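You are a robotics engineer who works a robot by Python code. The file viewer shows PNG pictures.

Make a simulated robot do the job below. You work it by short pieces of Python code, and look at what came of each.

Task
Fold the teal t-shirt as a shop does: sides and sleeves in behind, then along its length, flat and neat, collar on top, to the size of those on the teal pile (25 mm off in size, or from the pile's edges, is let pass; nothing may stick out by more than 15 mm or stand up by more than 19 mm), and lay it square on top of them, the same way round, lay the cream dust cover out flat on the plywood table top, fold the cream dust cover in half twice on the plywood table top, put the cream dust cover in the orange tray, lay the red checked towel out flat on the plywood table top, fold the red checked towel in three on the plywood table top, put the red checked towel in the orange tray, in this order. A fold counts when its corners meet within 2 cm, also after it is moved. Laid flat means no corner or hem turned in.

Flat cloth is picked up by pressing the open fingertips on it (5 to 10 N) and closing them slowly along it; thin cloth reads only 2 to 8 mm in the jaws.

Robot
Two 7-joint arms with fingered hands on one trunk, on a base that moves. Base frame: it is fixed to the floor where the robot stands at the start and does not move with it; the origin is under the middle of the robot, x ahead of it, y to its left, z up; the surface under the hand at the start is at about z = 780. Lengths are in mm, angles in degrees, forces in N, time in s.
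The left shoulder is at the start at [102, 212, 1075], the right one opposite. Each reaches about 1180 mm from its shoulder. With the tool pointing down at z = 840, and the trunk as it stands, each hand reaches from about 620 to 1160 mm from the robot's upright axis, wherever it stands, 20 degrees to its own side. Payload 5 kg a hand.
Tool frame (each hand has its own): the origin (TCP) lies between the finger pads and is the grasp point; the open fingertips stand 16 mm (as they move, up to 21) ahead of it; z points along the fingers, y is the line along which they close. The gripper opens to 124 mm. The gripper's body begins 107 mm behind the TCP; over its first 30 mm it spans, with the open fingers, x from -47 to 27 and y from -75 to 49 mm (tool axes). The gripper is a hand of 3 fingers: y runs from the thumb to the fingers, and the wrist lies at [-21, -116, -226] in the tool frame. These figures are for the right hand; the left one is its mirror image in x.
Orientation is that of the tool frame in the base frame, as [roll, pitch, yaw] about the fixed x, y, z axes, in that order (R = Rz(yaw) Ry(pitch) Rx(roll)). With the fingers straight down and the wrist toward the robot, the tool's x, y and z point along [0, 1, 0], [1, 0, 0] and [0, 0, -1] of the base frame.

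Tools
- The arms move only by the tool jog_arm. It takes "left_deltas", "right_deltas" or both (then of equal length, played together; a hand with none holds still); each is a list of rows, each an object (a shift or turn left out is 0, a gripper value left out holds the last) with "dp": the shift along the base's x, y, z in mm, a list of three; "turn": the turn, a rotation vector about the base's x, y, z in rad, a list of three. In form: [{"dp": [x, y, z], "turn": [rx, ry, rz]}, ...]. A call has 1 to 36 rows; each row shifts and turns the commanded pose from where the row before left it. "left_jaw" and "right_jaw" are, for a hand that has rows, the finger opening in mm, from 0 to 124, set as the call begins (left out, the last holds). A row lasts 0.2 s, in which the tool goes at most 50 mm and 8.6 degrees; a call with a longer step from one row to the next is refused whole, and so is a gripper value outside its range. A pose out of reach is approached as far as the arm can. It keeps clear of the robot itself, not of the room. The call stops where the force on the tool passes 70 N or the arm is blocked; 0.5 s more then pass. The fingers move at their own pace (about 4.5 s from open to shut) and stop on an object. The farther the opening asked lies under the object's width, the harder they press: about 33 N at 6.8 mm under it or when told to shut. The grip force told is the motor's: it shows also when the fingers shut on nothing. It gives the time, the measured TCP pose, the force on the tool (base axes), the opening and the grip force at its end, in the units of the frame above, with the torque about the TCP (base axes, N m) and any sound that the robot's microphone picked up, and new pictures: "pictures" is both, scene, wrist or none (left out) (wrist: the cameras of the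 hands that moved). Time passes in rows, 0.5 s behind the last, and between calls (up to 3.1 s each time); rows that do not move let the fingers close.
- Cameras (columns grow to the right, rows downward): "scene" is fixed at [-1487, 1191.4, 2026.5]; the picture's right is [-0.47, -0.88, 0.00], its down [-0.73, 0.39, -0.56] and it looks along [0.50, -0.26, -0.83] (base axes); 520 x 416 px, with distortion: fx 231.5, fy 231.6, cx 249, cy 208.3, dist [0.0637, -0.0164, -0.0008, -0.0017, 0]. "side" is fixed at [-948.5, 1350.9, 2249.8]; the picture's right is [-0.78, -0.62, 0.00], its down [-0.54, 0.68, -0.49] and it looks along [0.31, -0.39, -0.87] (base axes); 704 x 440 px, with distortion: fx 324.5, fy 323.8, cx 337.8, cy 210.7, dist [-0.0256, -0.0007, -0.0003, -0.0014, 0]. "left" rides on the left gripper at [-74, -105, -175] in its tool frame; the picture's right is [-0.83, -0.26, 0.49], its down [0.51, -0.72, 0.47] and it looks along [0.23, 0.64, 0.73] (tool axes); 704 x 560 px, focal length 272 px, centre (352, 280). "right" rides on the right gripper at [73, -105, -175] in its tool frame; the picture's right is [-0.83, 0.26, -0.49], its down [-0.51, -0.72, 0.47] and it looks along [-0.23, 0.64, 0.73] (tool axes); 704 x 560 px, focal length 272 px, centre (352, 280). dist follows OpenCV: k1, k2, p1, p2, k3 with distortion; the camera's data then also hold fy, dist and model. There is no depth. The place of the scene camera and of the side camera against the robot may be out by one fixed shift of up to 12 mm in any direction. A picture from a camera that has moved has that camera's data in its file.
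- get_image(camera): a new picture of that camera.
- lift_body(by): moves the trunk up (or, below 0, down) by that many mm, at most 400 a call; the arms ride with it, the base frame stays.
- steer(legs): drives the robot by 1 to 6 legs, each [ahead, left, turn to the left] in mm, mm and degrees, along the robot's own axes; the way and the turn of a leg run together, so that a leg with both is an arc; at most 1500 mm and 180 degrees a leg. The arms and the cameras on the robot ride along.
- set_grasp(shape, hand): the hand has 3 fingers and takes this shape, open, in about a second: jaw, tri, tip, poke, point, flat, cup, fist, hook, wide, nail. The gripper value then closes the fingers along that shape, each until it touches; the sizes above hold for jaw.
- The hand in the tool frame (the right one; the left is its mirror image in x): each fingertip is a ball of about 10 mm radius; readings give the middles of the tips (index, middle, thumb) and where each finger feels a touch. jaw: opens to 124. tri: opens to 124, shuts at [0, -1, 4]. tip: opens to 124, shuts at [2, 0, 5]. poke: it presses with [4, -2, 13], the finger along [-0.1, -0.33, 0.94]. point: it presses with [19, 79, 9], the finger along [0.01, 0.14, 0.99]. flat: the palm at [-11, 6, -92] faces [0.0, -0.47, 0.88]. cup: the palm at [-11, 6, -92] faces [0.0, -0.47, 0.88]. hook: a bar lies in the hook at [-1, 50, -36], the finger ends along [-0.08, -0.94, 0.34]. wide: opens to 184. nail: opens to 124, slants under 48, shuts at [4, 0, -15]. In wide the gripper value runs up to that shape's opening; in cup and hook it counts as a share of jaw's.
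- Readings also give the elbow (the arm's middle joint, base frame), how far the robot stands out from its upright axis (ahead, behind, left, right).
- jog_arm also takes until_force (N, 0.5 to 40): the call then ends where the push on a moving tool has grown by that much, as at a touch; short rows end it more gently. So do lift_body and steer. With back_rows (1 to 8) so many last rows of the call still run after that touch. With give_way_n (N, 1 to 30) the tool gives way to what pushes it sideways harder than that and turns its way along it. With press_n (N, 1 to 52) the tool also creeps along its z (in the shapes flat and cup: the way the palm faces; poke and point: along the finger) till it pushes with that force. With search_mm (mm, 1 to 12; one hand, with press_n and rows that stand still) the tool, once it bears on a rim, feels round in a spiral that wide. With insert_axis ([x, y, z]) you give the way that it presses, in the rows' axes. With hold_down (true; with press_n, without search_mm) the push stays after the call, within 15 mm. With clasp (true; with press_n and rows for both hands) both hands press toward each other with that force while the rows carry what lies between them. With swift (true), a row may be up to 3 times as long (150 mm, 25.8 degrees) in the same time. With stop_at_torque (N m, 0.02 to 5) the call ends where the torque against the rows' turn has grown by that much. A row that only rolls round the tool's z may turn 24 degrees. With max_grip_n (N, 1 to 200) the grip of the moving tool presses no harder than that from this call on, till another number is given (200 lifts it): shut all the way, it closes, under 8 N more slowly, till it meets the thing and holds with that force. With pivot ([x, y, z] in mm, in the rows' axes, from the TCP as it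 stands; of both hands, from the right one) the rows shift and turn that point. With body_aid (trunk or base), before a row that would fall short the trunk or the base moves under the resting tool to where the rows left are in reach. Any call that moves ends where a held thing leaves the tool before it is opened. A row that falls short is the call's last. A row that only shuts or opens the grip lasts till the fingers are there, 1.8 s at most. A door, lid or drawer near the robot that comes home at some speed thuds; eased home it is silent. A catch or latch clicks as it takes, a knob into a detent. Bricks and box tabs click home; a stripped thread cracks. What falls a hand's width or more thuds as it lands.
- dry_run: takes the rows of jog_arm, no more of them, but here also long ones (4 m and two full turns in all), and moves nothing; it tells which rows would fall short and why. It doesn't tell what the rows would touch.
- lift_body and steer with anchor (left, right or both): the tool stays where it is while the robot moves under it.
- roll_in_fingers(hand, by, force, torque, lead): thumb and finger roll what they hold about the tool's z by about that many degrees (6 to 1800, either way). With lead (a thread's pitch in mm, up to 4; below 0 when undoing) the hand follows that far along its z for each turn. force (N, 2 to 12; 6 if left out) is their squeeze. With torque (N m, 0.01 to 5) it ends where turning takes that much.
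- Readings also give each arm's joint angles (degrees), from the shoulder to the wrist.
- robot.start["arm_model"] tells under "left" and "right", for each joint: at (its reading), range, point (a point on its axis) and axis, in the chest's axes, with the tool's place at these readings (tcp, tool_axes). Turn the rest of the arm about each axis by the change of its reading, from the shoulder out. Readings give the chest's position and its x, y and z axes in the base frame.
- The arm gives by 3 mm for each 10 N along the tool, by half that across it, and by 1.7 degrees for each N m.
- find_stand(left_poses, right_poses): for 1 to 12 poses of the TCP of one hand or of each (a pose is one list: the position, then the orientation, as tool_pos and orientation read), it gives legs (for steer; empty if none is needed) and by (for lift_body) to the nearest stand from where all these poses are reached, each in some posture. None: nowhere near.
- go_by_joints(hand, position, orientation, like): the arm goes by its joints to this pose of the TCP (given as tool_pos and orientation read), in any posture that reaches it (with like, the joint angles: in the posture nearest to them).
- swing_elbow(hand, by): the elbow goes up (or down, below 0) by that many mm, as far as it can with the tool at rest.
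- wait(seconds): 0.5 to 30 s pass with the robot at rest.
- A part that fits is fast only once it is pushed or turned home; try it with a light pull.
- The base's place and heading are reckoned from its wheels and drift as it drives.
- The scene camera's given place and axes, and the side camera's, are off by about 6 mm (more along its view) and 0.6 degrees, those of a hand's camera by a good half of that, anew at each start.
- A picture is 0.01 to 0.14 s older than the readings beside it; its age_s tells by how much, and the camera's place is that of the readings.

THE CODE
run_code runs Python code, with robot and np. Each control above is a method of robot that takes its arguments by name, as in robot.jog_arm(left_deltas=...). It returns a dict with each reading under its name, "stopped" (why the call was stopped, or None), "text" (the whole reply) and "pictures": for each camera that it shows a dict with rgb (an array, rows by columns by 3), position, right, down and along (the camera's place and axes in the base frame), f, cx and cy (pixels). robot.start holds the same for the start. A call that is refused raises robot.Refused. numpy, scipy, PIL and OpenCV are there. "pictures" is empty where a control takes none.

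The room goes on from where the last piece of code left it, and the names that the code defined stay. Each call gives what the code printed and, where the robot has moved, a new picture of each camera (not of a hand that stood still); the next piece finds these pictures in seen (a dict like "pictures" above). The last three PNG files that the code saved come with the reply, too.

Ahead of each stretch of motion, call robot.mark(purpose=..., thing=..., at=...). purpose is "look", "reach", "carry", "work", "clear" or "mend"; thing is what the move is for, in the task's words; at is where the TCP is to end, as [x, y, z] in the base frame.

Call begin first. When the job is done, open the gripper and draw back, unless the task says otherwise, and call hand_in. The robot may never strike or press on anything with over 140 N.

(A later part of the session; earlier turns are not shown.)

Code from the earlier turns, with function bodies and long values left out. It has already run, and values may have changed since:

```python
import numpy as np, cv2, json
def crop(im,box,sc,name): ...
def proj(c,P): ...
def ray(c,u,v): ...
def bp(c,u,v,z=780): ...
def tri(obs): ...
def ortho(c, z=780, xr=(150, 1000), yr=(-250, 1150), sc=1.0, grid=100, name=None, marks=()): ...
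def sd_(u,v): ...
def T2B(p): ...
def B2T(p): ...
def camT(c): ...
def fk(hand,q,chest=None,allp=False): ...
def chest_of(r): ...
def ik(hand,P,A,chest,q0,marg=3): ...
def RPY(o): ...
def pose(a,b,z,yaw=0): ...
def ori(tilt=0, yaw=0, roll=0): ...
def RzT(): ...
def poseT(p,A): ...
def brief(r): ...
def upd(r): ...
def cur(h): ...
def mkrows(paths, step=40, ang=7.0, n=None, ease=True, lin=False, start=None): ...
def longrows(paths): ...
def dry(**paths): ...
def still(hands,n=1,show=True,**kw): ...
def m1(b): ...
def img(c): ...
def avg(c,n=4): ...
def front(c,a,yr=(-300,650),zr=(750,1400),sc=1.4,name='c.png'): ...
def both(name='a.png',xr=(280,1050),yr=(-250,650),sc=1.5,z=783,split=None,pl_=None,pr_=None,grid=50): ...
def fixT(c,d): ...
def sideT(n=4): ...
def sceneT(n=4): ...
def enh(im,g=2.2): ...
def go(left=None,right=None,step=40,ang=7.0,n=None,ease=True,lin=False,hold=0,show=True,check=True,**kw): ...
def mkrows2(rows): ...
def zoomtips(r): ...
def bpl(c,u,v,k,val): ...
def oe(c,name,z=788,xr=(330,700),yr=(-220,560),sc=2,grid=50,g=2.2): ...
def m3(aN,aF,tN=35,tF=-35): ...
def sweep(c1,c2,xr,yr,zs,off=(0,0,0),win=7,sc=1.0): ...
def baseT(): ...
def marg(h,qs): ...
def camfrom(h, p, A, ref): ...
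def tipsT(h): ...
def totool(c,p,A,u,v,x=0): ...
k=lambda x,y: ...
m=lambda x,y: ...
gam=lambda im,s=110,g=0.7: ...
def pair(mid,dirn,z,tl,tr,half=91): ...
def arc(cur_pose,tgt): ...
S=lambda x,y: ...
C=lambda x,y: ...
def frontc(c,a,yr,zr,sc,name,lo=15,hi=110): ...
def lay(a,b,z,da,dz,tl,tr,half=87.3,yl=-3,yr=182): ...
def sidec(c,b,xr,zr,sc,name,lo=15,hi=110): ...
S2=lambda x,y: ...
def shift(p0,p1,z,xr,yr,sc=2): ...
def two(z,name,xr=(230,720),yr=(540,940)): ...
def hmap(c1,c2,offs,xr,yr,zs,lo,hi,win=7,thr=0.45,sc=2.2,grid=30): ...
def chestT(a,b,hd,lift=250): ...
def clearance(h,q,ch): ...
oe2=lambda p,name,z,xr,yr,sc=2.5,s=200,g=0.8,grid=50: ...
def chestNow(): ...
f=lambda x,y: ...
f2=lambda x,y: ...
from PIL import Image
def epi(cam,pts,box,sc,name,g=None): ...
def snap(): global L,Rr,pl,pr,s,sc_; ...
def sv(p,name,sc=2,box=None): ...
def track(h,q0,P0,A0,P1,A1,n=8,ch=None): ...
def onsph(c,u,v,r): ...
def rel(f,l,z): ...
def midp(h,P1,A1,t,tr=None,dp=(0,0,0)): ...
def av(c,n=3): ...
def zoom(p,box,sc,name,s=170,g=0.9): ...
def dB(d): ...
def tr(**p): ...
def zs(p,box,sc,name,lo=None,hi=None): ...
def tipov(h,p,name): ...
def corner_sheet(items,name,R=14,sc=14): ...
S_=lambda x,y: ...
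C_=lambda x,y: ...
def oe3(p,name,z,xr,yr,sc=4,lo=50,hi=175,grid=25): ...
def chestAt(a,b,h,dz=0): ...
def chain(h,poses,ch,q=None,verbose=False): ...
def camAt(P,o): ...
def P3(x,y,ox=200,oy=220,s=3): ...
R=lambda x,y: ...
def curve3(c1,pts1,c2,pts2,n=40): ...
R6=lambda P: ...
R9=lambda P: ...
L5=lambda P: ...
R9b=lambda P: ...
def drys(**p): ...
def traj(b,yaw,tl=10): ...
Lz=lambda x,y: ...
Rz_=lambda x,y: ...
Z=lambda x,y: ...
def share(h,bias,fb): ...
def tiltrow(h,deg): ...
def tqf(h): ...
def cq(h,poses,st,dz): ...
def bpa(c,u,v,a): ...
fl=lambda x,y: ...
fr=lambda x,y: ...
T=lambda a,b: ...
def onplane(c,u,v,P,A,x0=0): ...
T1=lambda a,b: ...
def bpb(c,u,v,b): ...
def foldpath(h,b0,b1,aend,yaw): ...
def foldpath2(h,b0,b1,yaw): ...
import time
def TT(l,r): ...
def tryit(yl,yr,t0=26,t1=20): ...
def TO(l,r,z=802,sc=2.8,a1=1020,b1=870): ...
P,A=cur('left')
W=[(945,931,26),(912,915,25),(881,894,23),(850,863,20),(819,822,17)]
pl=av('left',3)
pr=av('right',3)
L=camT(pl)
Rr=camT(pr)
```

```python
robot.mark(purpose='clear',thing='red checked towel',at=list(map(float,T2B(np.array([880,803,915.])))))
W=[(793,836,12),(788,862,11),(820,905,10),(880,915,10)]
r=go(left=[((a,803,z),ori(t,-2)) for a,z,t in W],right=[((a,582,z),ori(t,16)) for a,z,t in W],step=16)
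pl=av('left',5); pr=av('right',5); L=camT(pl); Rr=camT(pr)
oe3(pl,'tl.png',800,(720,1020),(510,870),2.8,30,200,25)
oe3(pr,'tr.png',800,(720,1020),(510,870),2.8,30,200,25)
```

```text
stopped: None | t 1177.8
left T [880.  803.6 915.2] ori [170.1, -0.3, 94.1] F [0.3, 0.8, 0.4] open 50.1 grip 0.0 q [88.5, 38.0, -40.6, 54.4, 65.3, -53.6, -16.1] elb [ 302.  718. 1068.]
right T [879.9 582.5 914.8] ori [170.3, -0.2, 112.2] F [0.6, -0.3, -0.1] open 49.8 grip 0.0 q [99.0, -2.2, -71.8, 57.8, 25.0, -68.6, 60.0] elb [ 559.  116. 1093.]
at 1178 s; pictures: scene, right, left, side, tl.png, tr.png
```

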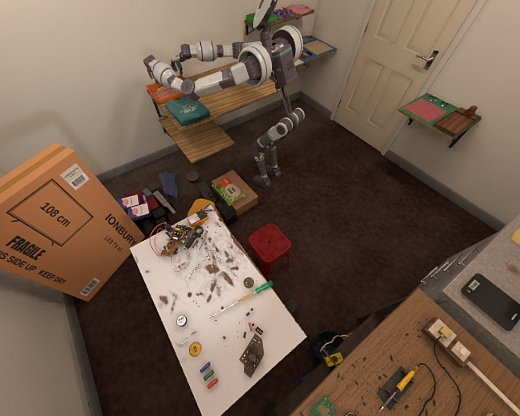

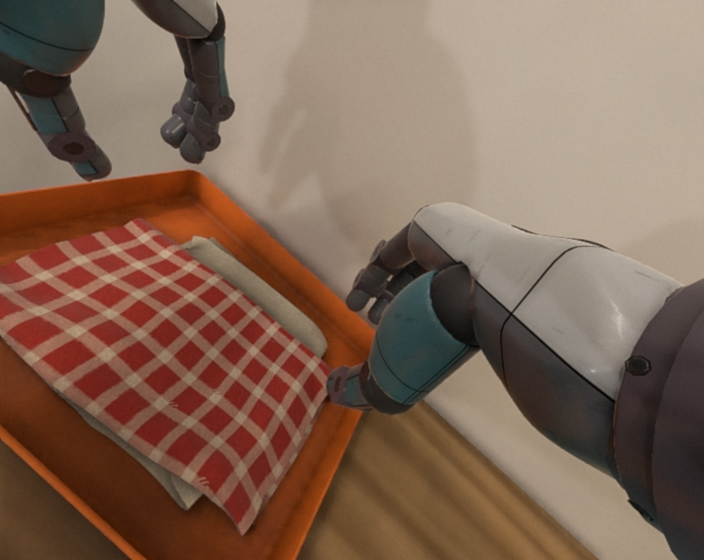

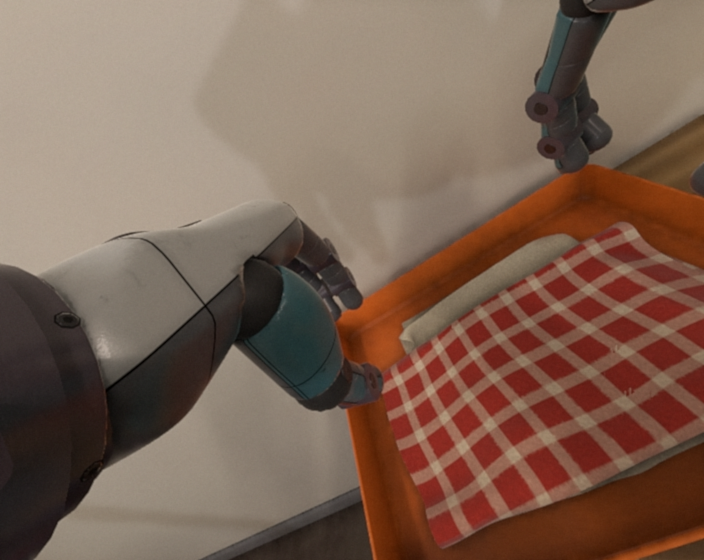

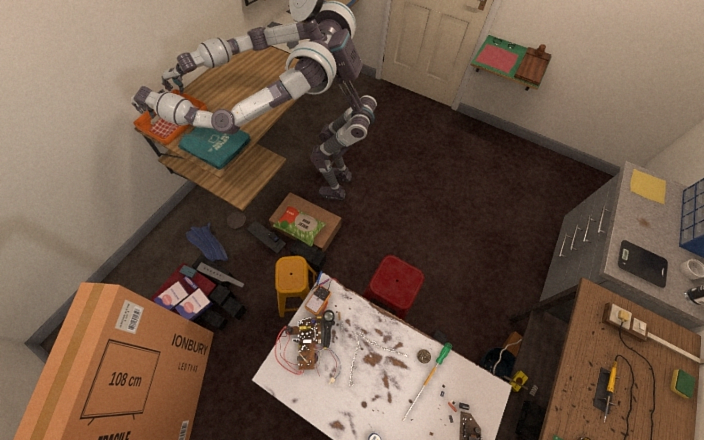

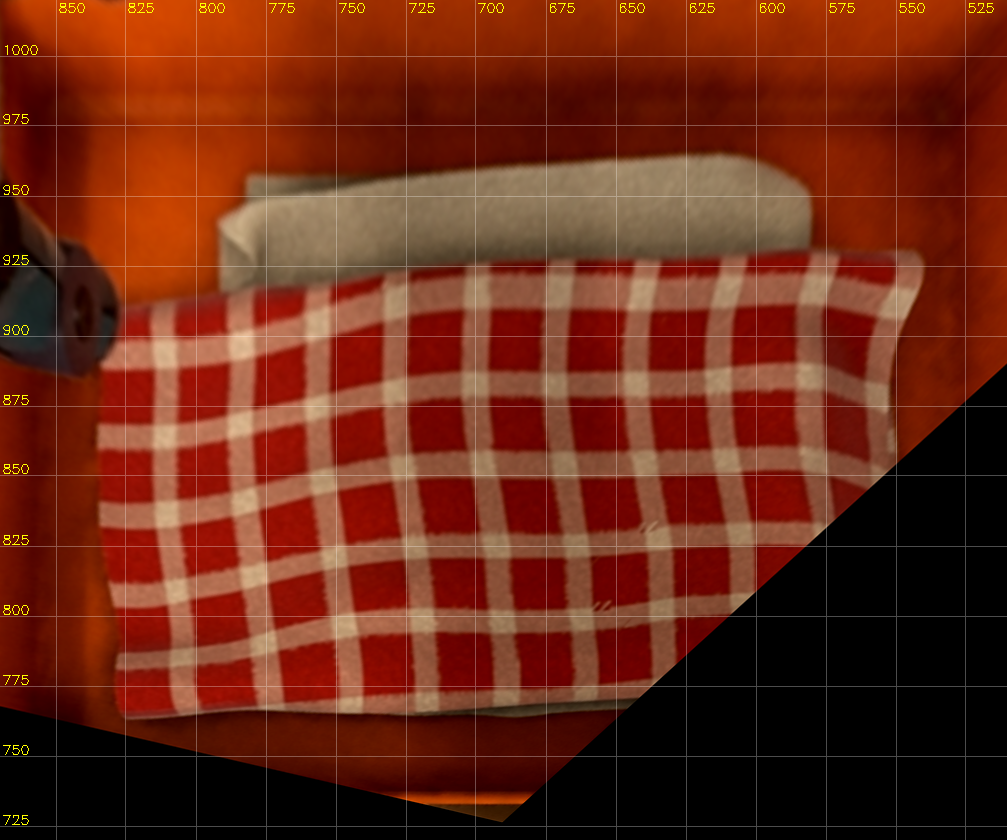

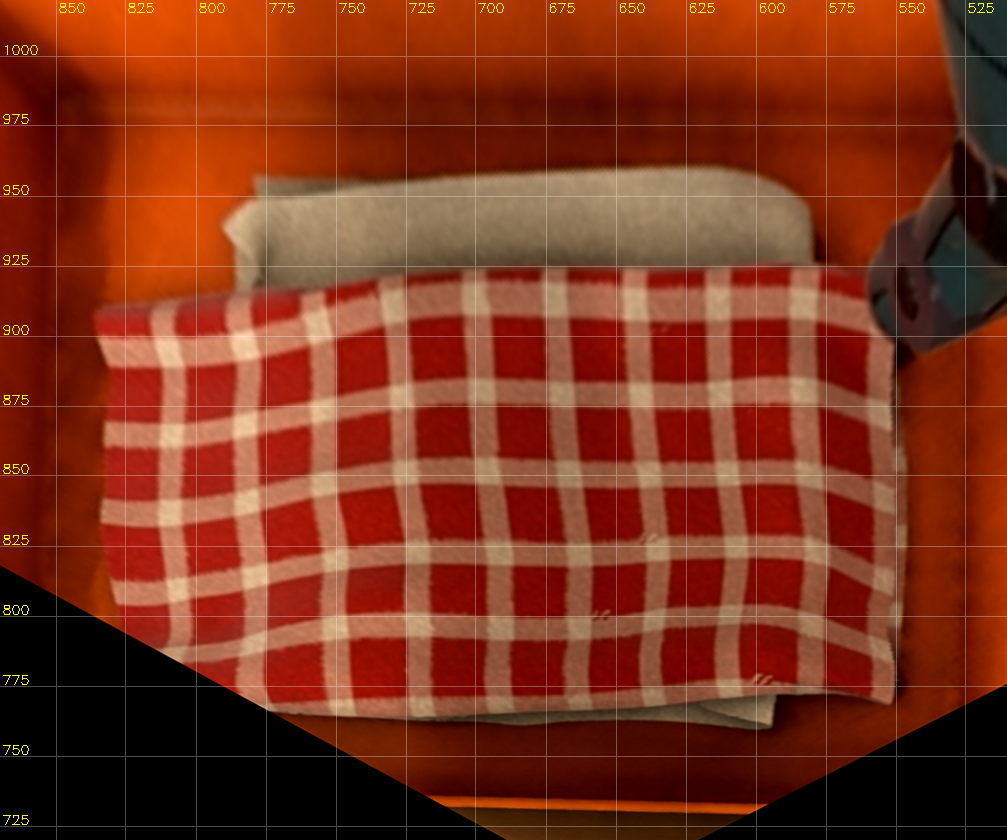

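```python
import glob,os
fs=sorted(glob.glob('*.png'),key=os.path.getmtime)
print([(f,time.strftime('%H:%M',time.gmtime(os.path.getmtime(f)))) for f in fs[-45:]])
zs(pl,(560,205,690,295),8,'zl.png',20,190)
zs(pr,(90,205,230,285),8,'zr.png',20,200)
zs(pr,(150,360,360,550),5,'zr2.png',20,200)
```

```text
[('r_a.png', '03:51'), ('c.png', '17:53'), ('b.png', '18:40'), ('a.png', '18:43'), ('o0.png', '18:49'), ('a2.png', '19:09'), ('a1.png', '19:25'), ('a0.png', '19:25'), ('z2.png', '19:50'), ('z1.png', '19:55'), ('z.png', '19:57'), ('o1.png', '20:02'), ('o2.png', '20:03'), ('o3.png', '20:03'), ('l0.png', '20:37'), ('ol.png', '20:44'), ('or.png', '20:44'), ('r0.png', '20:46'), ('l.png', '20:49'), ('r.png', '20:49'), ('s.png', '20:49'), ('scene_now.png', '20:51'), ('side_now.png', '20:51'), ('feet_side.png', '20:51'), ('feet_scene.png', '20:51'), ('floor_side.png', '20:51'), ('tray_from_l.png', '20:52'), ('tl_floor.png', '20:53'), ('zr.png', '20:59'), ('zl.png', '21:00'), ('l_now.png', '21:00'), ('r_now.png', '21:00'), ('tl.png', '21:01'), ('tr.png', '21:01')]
at 1178 s; pictures: zl.png, zr.png, zr2.png
```

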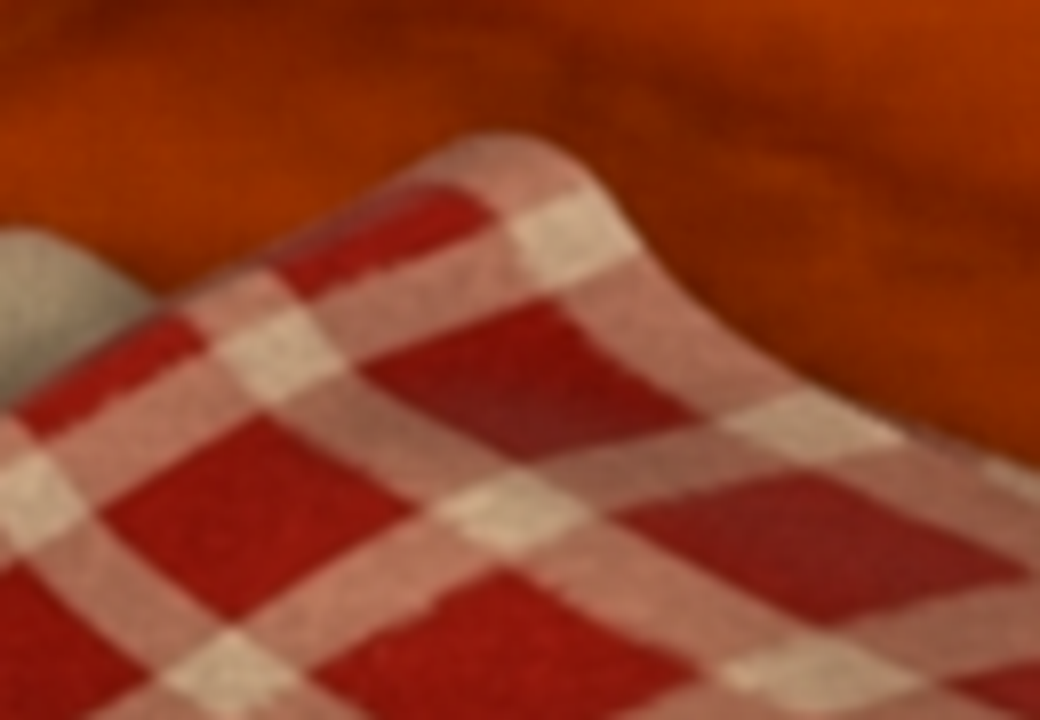

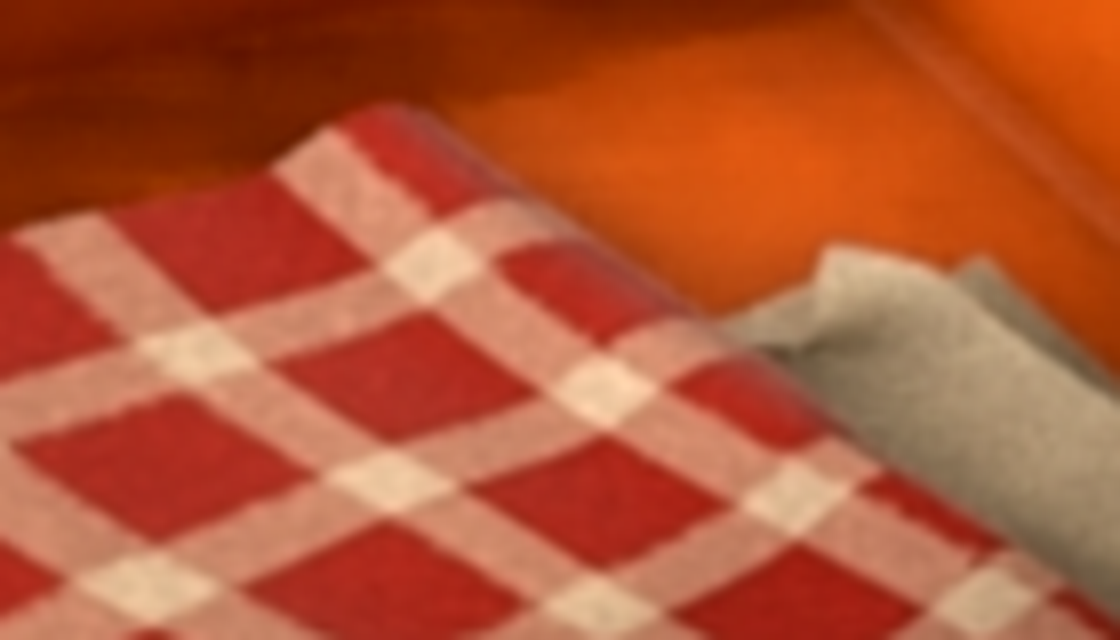

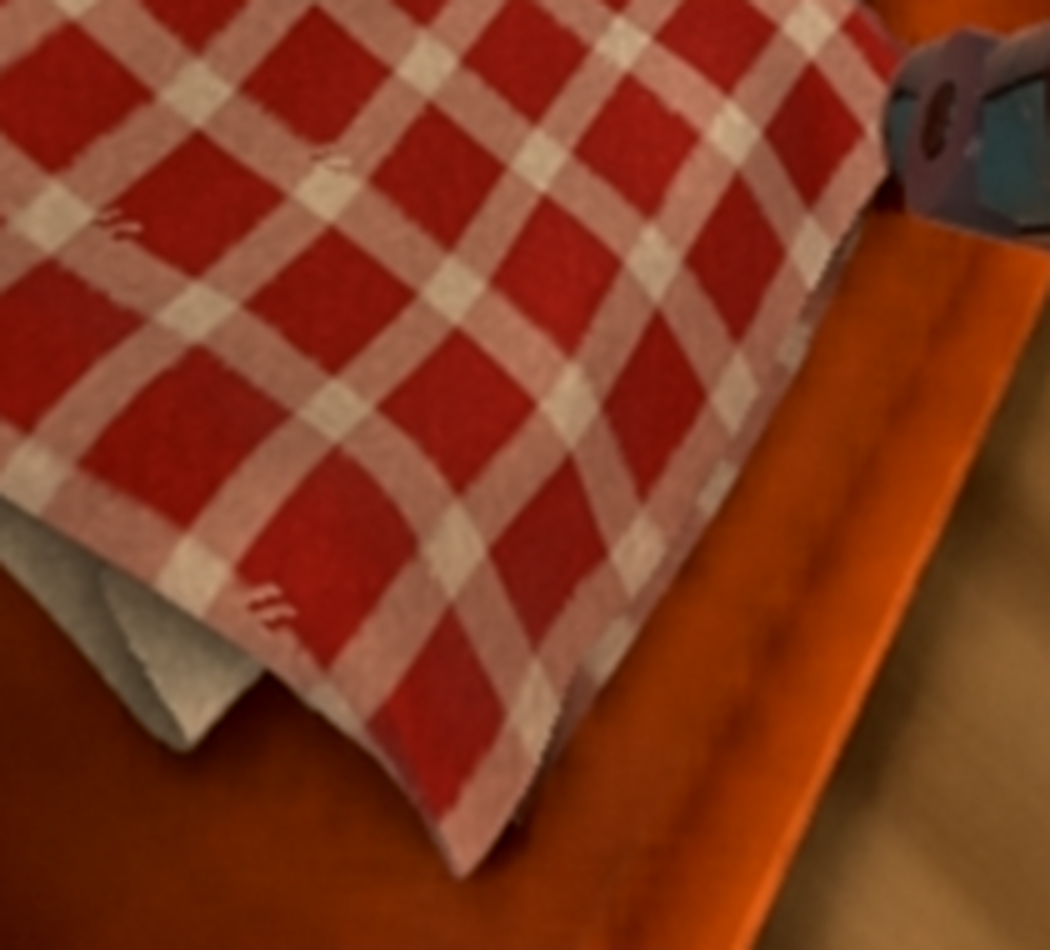

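View /tmp/ol.png

```text
The path /tmp/ol.png does not exist. Please provide a valid path.
```

```python
print(os.getcwd())
for a,b in (('ol.png','old1.png'),('or.png','old2.png'),('r0.png','old3.png')):
    Image.open(a).save(b)
```

```text
/workdir/runs/start0
at 1178 s; pictures: old1.png, old2.png, old3.png
```

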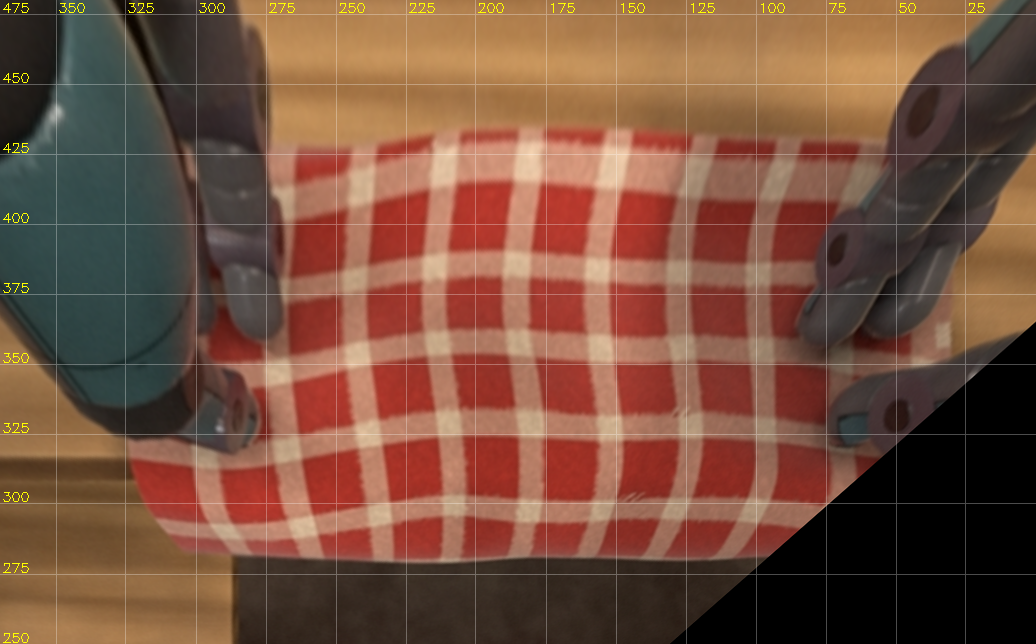

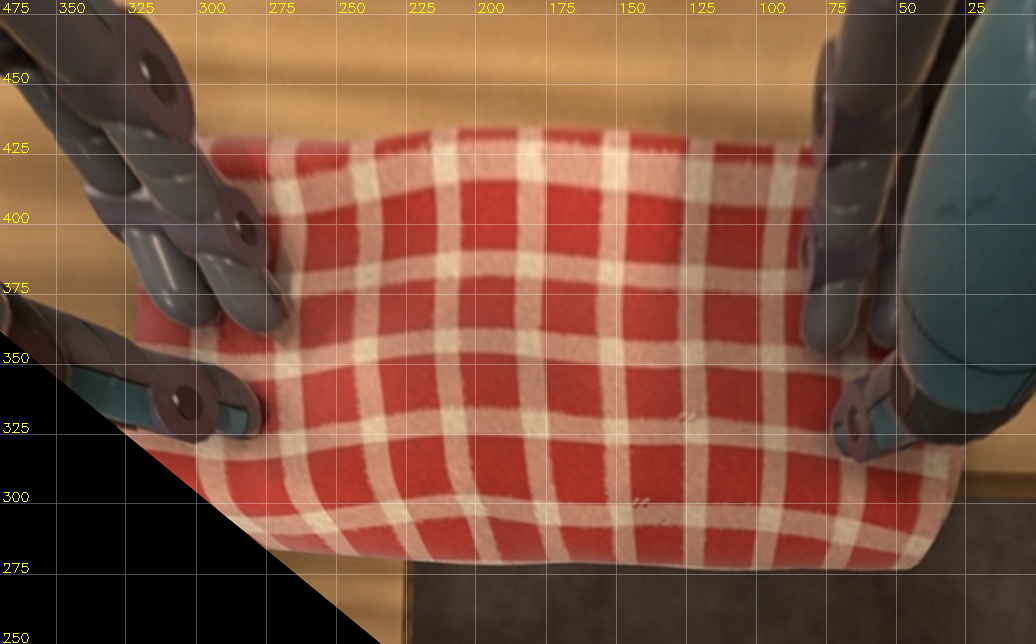

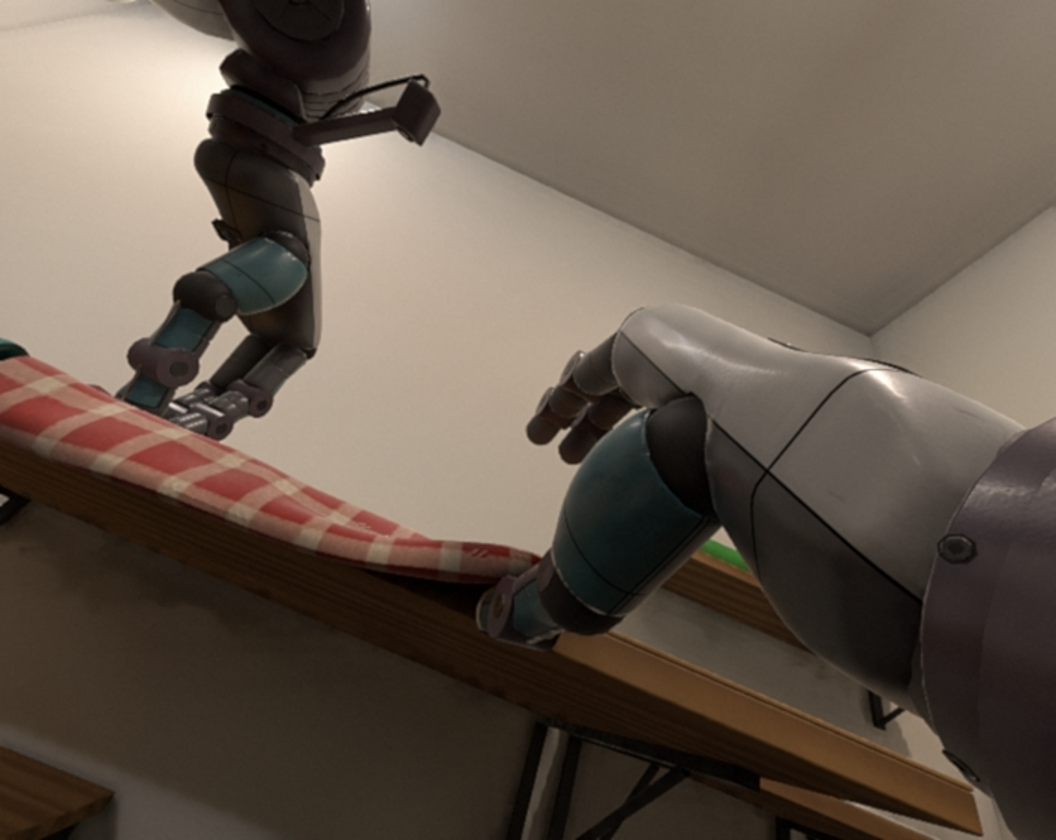

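```python
def camAt(h,P,A):
    P0,A0=cur(h); c=L if h=='left' else Rr
    R=A@A0.T
    d=dict(c); d['position']=np.array(P,float)+R@(c['position']-P0)
    for k in('right','down','along'): d[k]=R@np.array(c[k])
    return d
for P,t,y in [((930,380,890),15,16),((900,380,880),10,25),((940,400,870),10,30)]:
    c=camAt('right',P,ori(t,y)); print('R',P,t,y,np.round(c['position']),[np.round(proj(c,np.array(q,float))) for q in((920,550,795),(770,550,795))],drys(right=[(P,ori(t,y))]))
for P,t,y in [((900,1000,900),10,-2),((900,980,880),5,-20),((880,960,880),5,-30),((900,1020,890),5,-10)]:
    c=camAt('left',P,ori(t,y)); print('L',P,t,y,np.round(c['position']),[np.round(proj(c,np.array(q,float))) for q in((910,835,795),(765,828,795))],drys(left=[(P,ori(t,y))]))
```

```text
R (930, 380, 890) 15 16 [ 768.  410. 1031.] [array([158., 279.]), array([-141.,  407.])] every row is in reach
R (900, 380, 880) 10 25 [ 747.  390. 1034.] [array([218., 246.]), array([ 16., 304.])] every row is in reach
R (940, 400, 870) 10 30 [ 786.  396. 1024.] [array([207., 260.]), array([-51., 322.])] every row is in reach
L (900, 1000, 900) 10 -2 [ 764.  931. 1054.] [array([555., 294.]), array([790., 474.])] left hand would fall short: row 1 (row 1: the arm is stretched; short by 92.0 mm and 0.0 degrees; no clear posture reaches the last pose from here; it does with the base 
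L (900, 980, 880) 5 -20 [ 762.  951. 1045.] [array([486., 263.]), array([688., 350.])] left hand would fall short: row 1 (row 1: the arm is stretched; short by 105.0 mm and 10.0 degrees; no clear posture reaches the last pose from here; it does with the bas
L (880, 960, 880) 5 -30 [ 739.  956. 1045.] [array([439., 265.]), array([604., 314.])] left hand would fall short: row 1 (row 1: the arm is stretched; short by 90.0 mm and 16.0 degrees; no clear posture reaches the last pose from here; it does with the base
L (900, 1020, 890) 5 -10 [ 769.  968. 1055.] [array([544., 255.]), array([775., 375.])] left hand would fall short: row 1 (row 1: the arm is stretched; short by 127.0 mm and 6.0 degrees; no clear posture reaches the last pose from here; it does with the base
at 1178 s; pictures: scene, side
```

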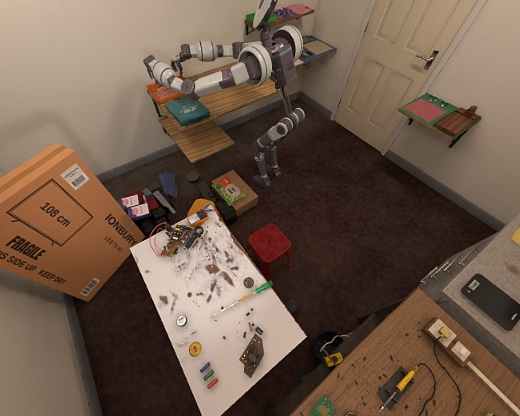

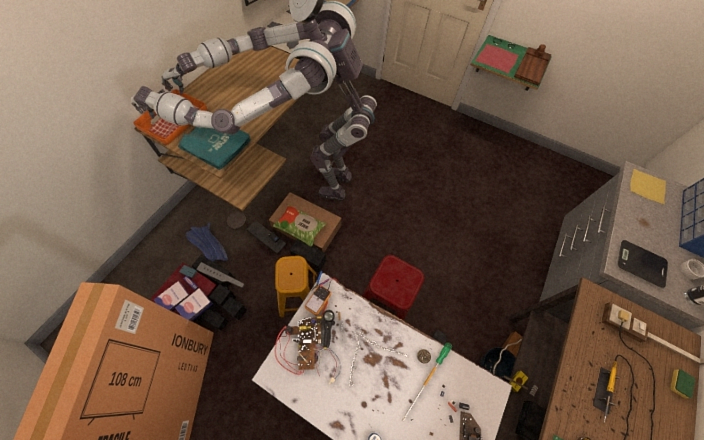

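```python
def ok(**k):
    return robot.dry_run(**mkrows({h:w for h,w in k.items()}))['text'][:110]
for P,t,y in [((760,950,930),15,-10),((740,990,930),15,-5),((720,1020,930),15,0),((780,1000,930),20,5),((700,1040,930),20,-5),((760,1040,930),25,5)]:
    c=camAt('left',P,ori(t,y)); print('L',P,t,y,np.round(c['position']),[np.round(proj(c,np.array(q,float))) for q in((910,835,795),(765,828,795))],ok(left=[(P,ori(t,y))]))
```

```text
L (760, 950, 930) 15 -10 [ 603.  903. 1072.] [array([435., 274.]), array([514., 335.])] every row is in reach
left fingertips at the last pose, as now bent (base frame): [[685.0, 1017.0, 934.0], [68
L (740, 990, 930) 15 -5 [ 587.  929. 1072.] [array([463., 250.]), array([544., 307.])] every row is in reach
left fingertips at the last pose, as now bent (base frame): [[661.0, 1058.0, 934.0], [66
L (720, 1020, 930) 15 0 [ 573.  946. 1072.] [array([490., 231.]), array([572., 288.])] every row is in reach
left fingertips at the last pose, as now bent (base frame): [[638.0, 1088.0, 934.0], [63
L (780, 1000, 930) 20 5 [ 629.  913. 1059.] [array([523., 271.]), array([630., 367.])] every row is in reach
left fingertips at the last pose, as now bent (base frame): [[700.0, 1078.0, 937.0], [69
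L (700, 1040, 930) 20 -5 [ 536.  980. 1059.] [array([485., 233.]), array([567., 271.])] every row is in reach
left fingertips at the last pose, as now bent (base frame): [[616.0, 1103.0, 937.0], [61
L (760, 1040, 930) 25 5 [ 598.  952. 1044.] [array([556., 258.]), array([683., 336.])] every row is in reach
left fingertips at the last pose, as now bent (base frame): [[675.0, 1115.0, 940.0], [67
at 1178 s; pictures: scene, side
```

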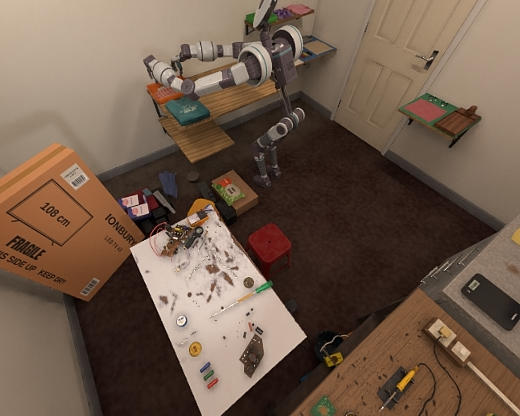

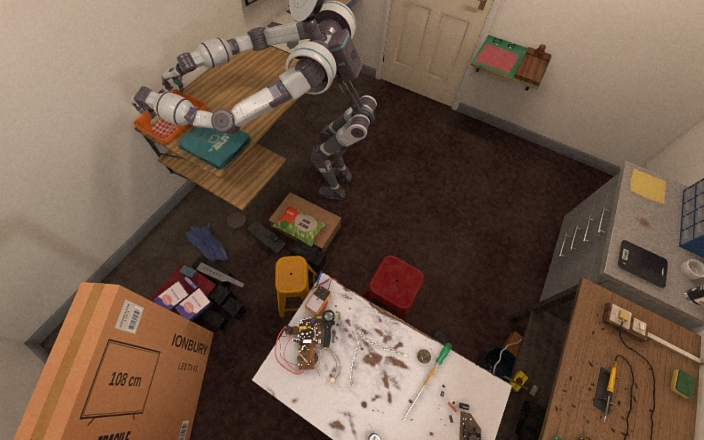

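```python
robot.mark(purpose='clear',thing='red checked towel',at=list(map(float,T2B(np.array([900,385,890.])))))
r=go(left=[((750,1015,935),ori(20,0))],right=[((900,385,890),ori(10,25))],step=35)
pl=av('left',8); pr=av('right',8); L=camT(pl); Rr=camT(pr)
zs(pr,(0,190,300,360),4.5,'zr.png',15,190)
u=proj(L,np.array([850,830,795.])); print(u)
zs(pl,(int(u[0])-90,int(u[1])-60,int(u[0])+90,int(u[1])+70),7,'zl.png',15,190)
```

```text
stopped: None | t 1180.4
left T [ 749.9 1015.3  933.7] ori [160.3, 0.1, 96.5] F [0.8, 0.8, -0.4] open 50.1 grip 0.0 q [81.8, 50.5, -27.8, 47.5, 86.5, -50.4, -42.7] elb [ 205.  779. 1075.]
right T [900.4 384.3 889.6] ori [169.9, 0.5, 121.3] F [0.5, 0.3, -0.8] open 49.8 grip 0.1 q [93.7, 23.1, -70.7, 82.0, 32.2, -62.6, 50.0] elb [ 575.  -96. 1062.]
[539.40444428 275.09165484]
at 1180 s; pictures: scene, right, left, side, zr.png, zl.png
```

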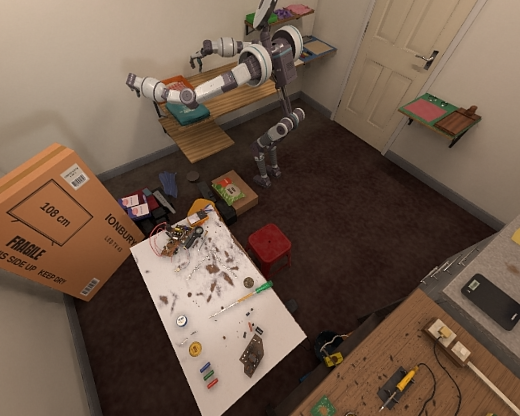

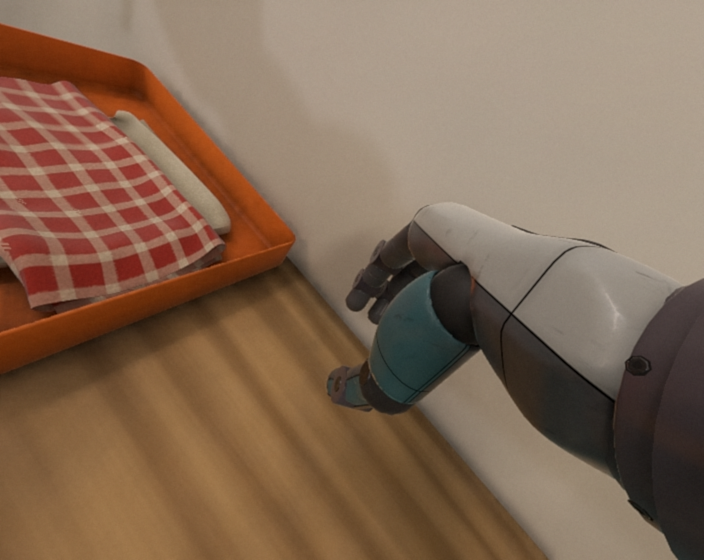

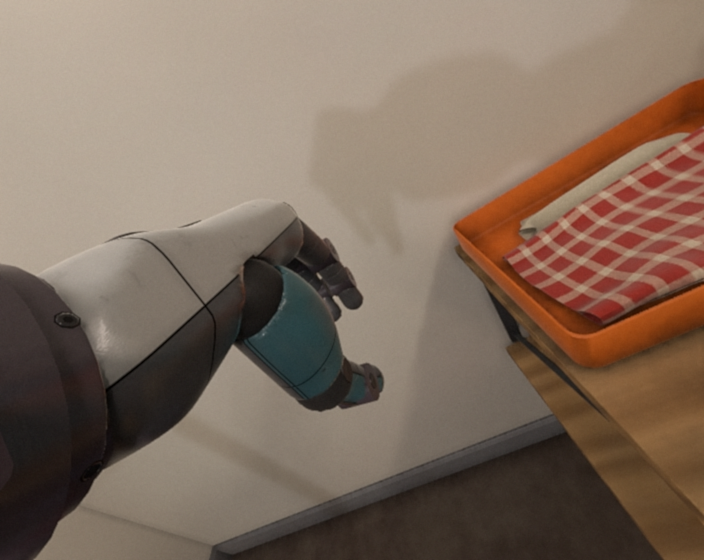

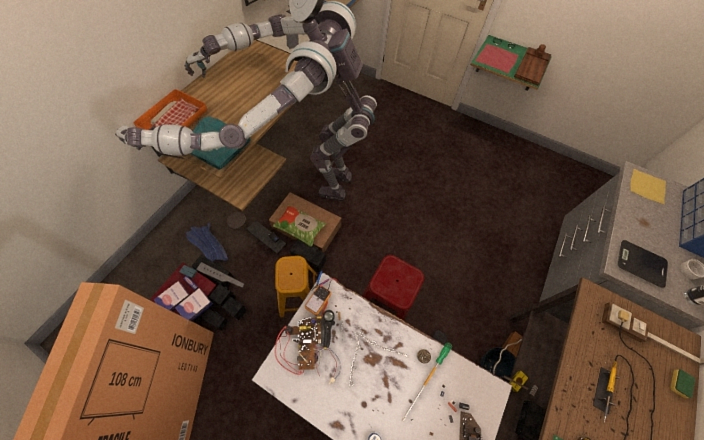

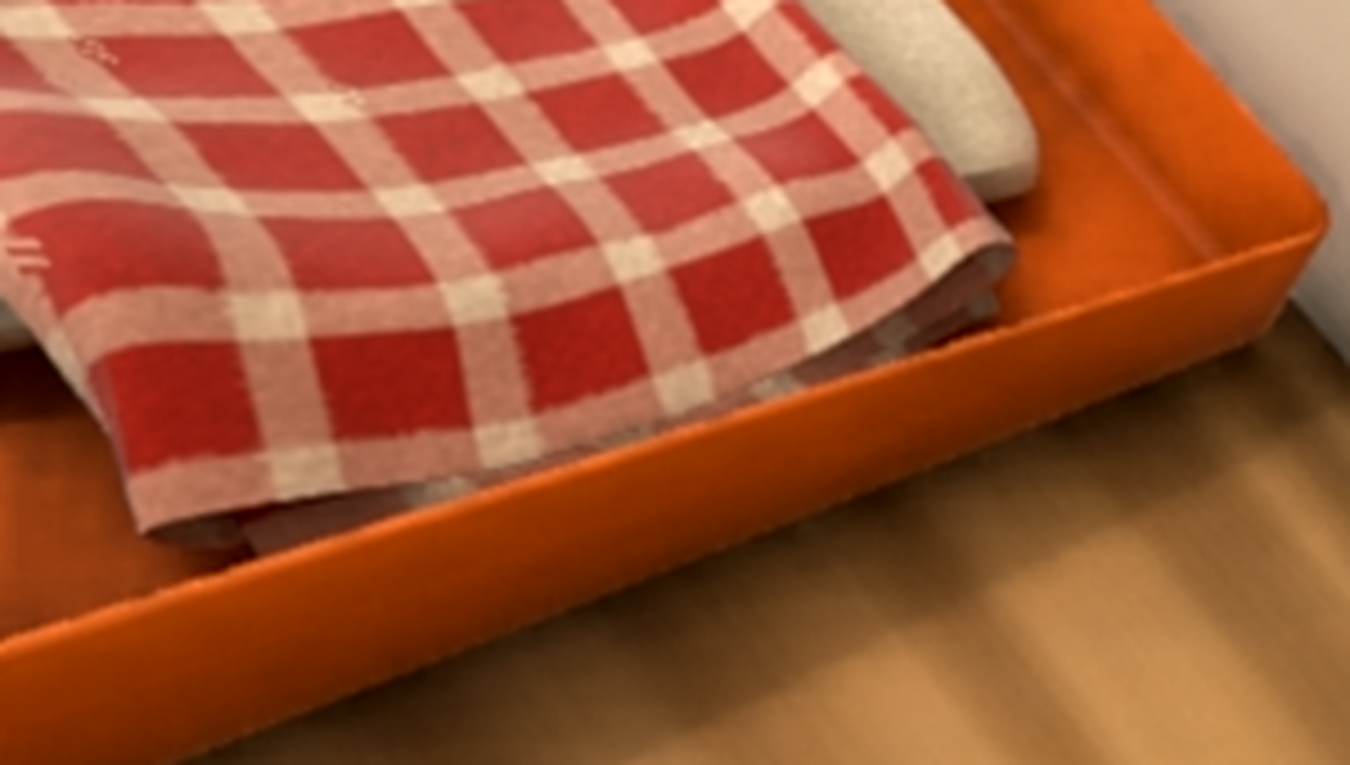

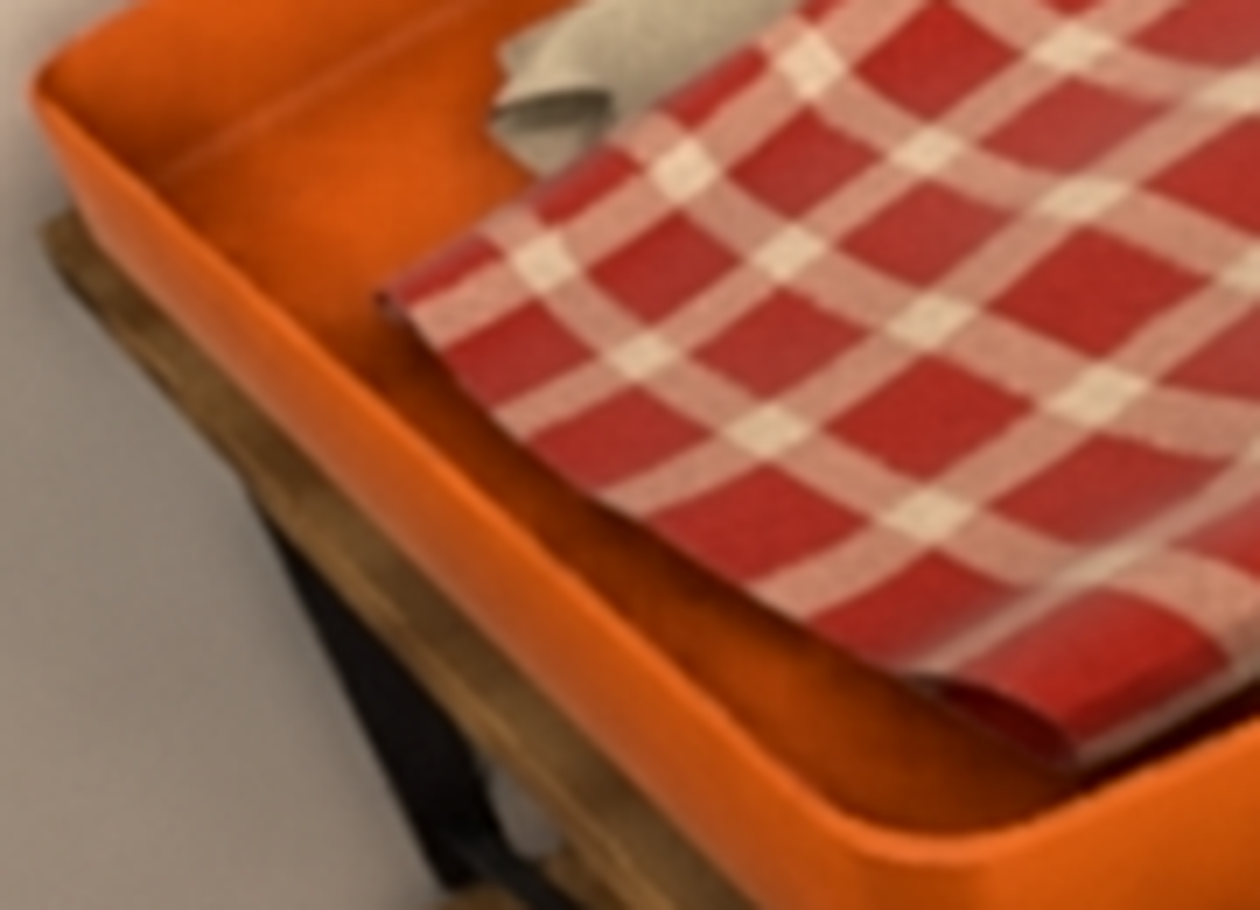

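```python
zs(pr,(10,255,130,325),10,'zr.png',10,130)
zs(pr,(150,215,240,290),12,'zr2.png',10,130)
oe3(pr,'tr.png',792,(740,960),(500,620),5,10,150,10)
```

```text
at 1180 s; pictures: zr.png, zr2.png, tr.png
```

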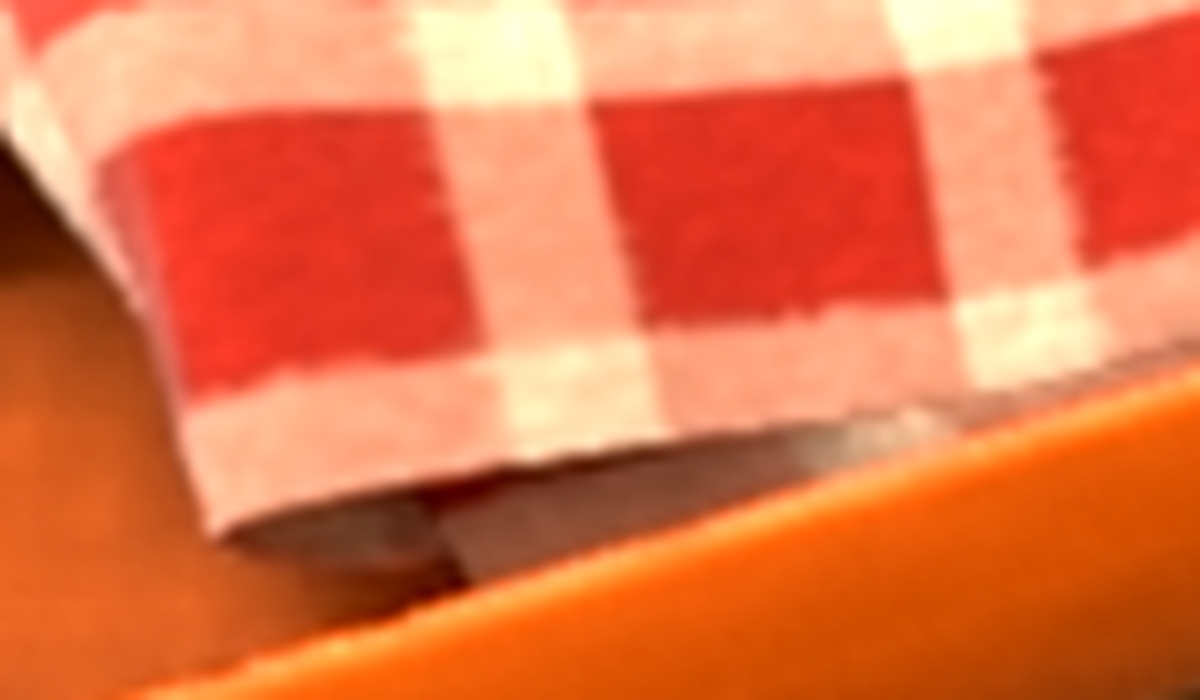

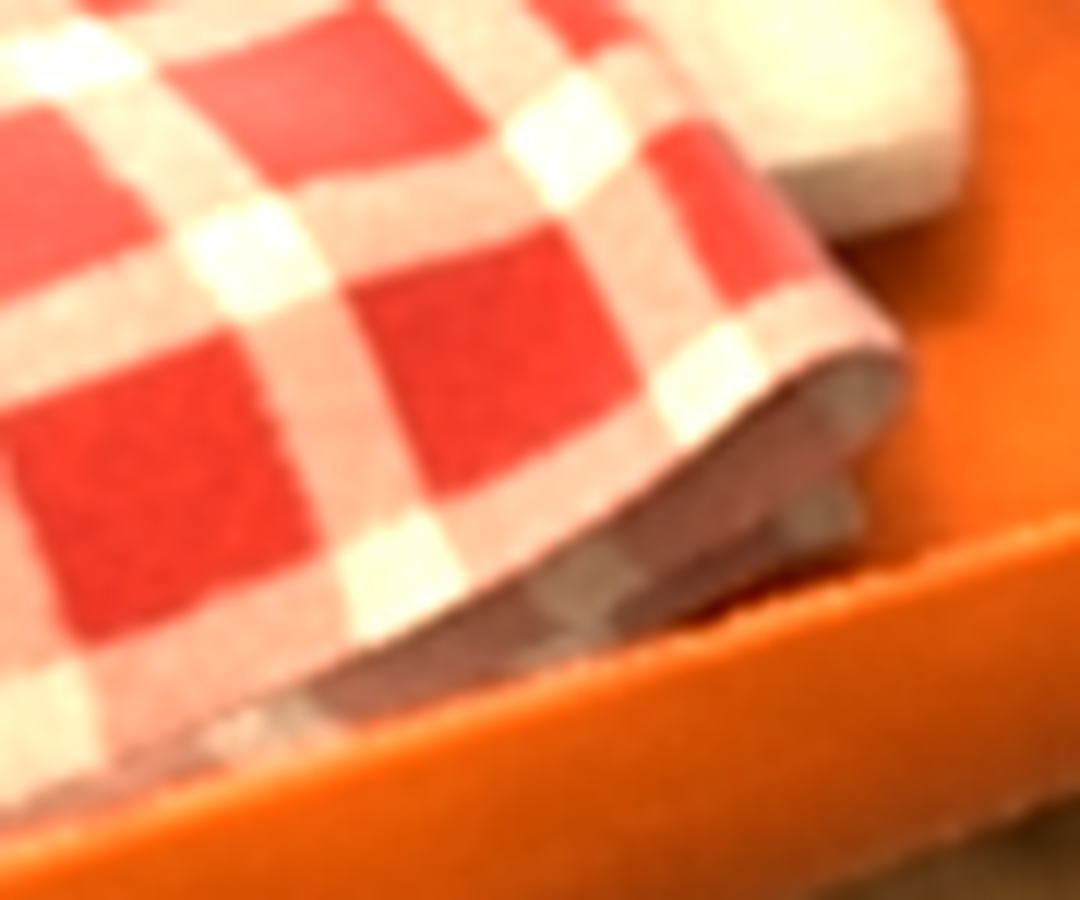

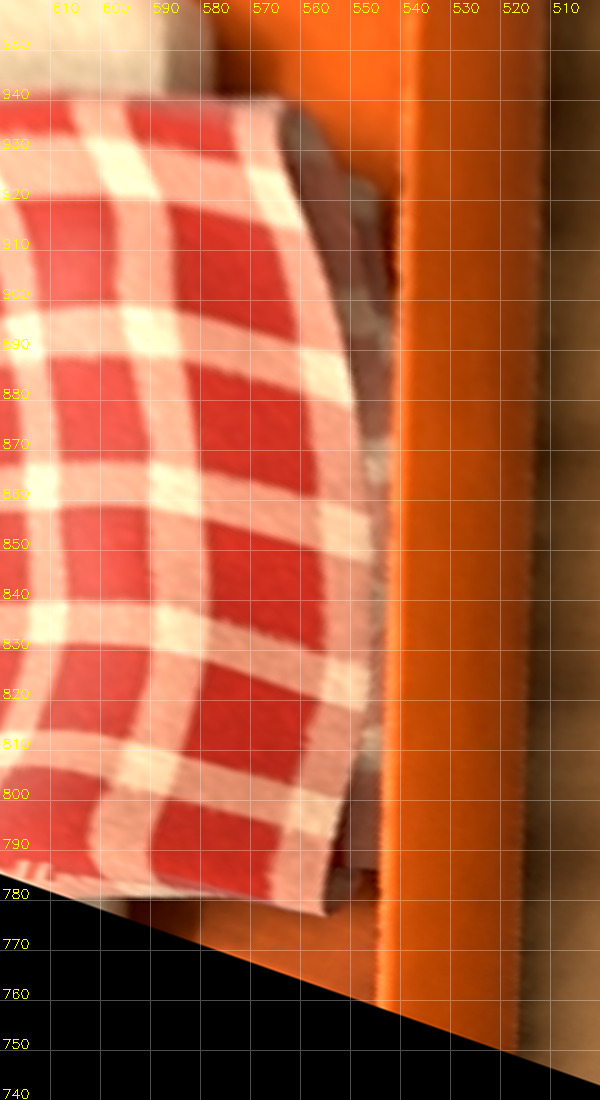

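```python
pl=av('left',16); L=camT(pl)
zs(pl,(490,240,550,295),16,'zl.png',10,130)
zs(pl,(560,295,630,340),14,'zl2.png',10,130)
oe3(pl,'tl.png',795,(740,980),(740,880),5,10,170,10)
```

```text
at 1180 s; pictures: zl.png, zl2.png, tl.png
```

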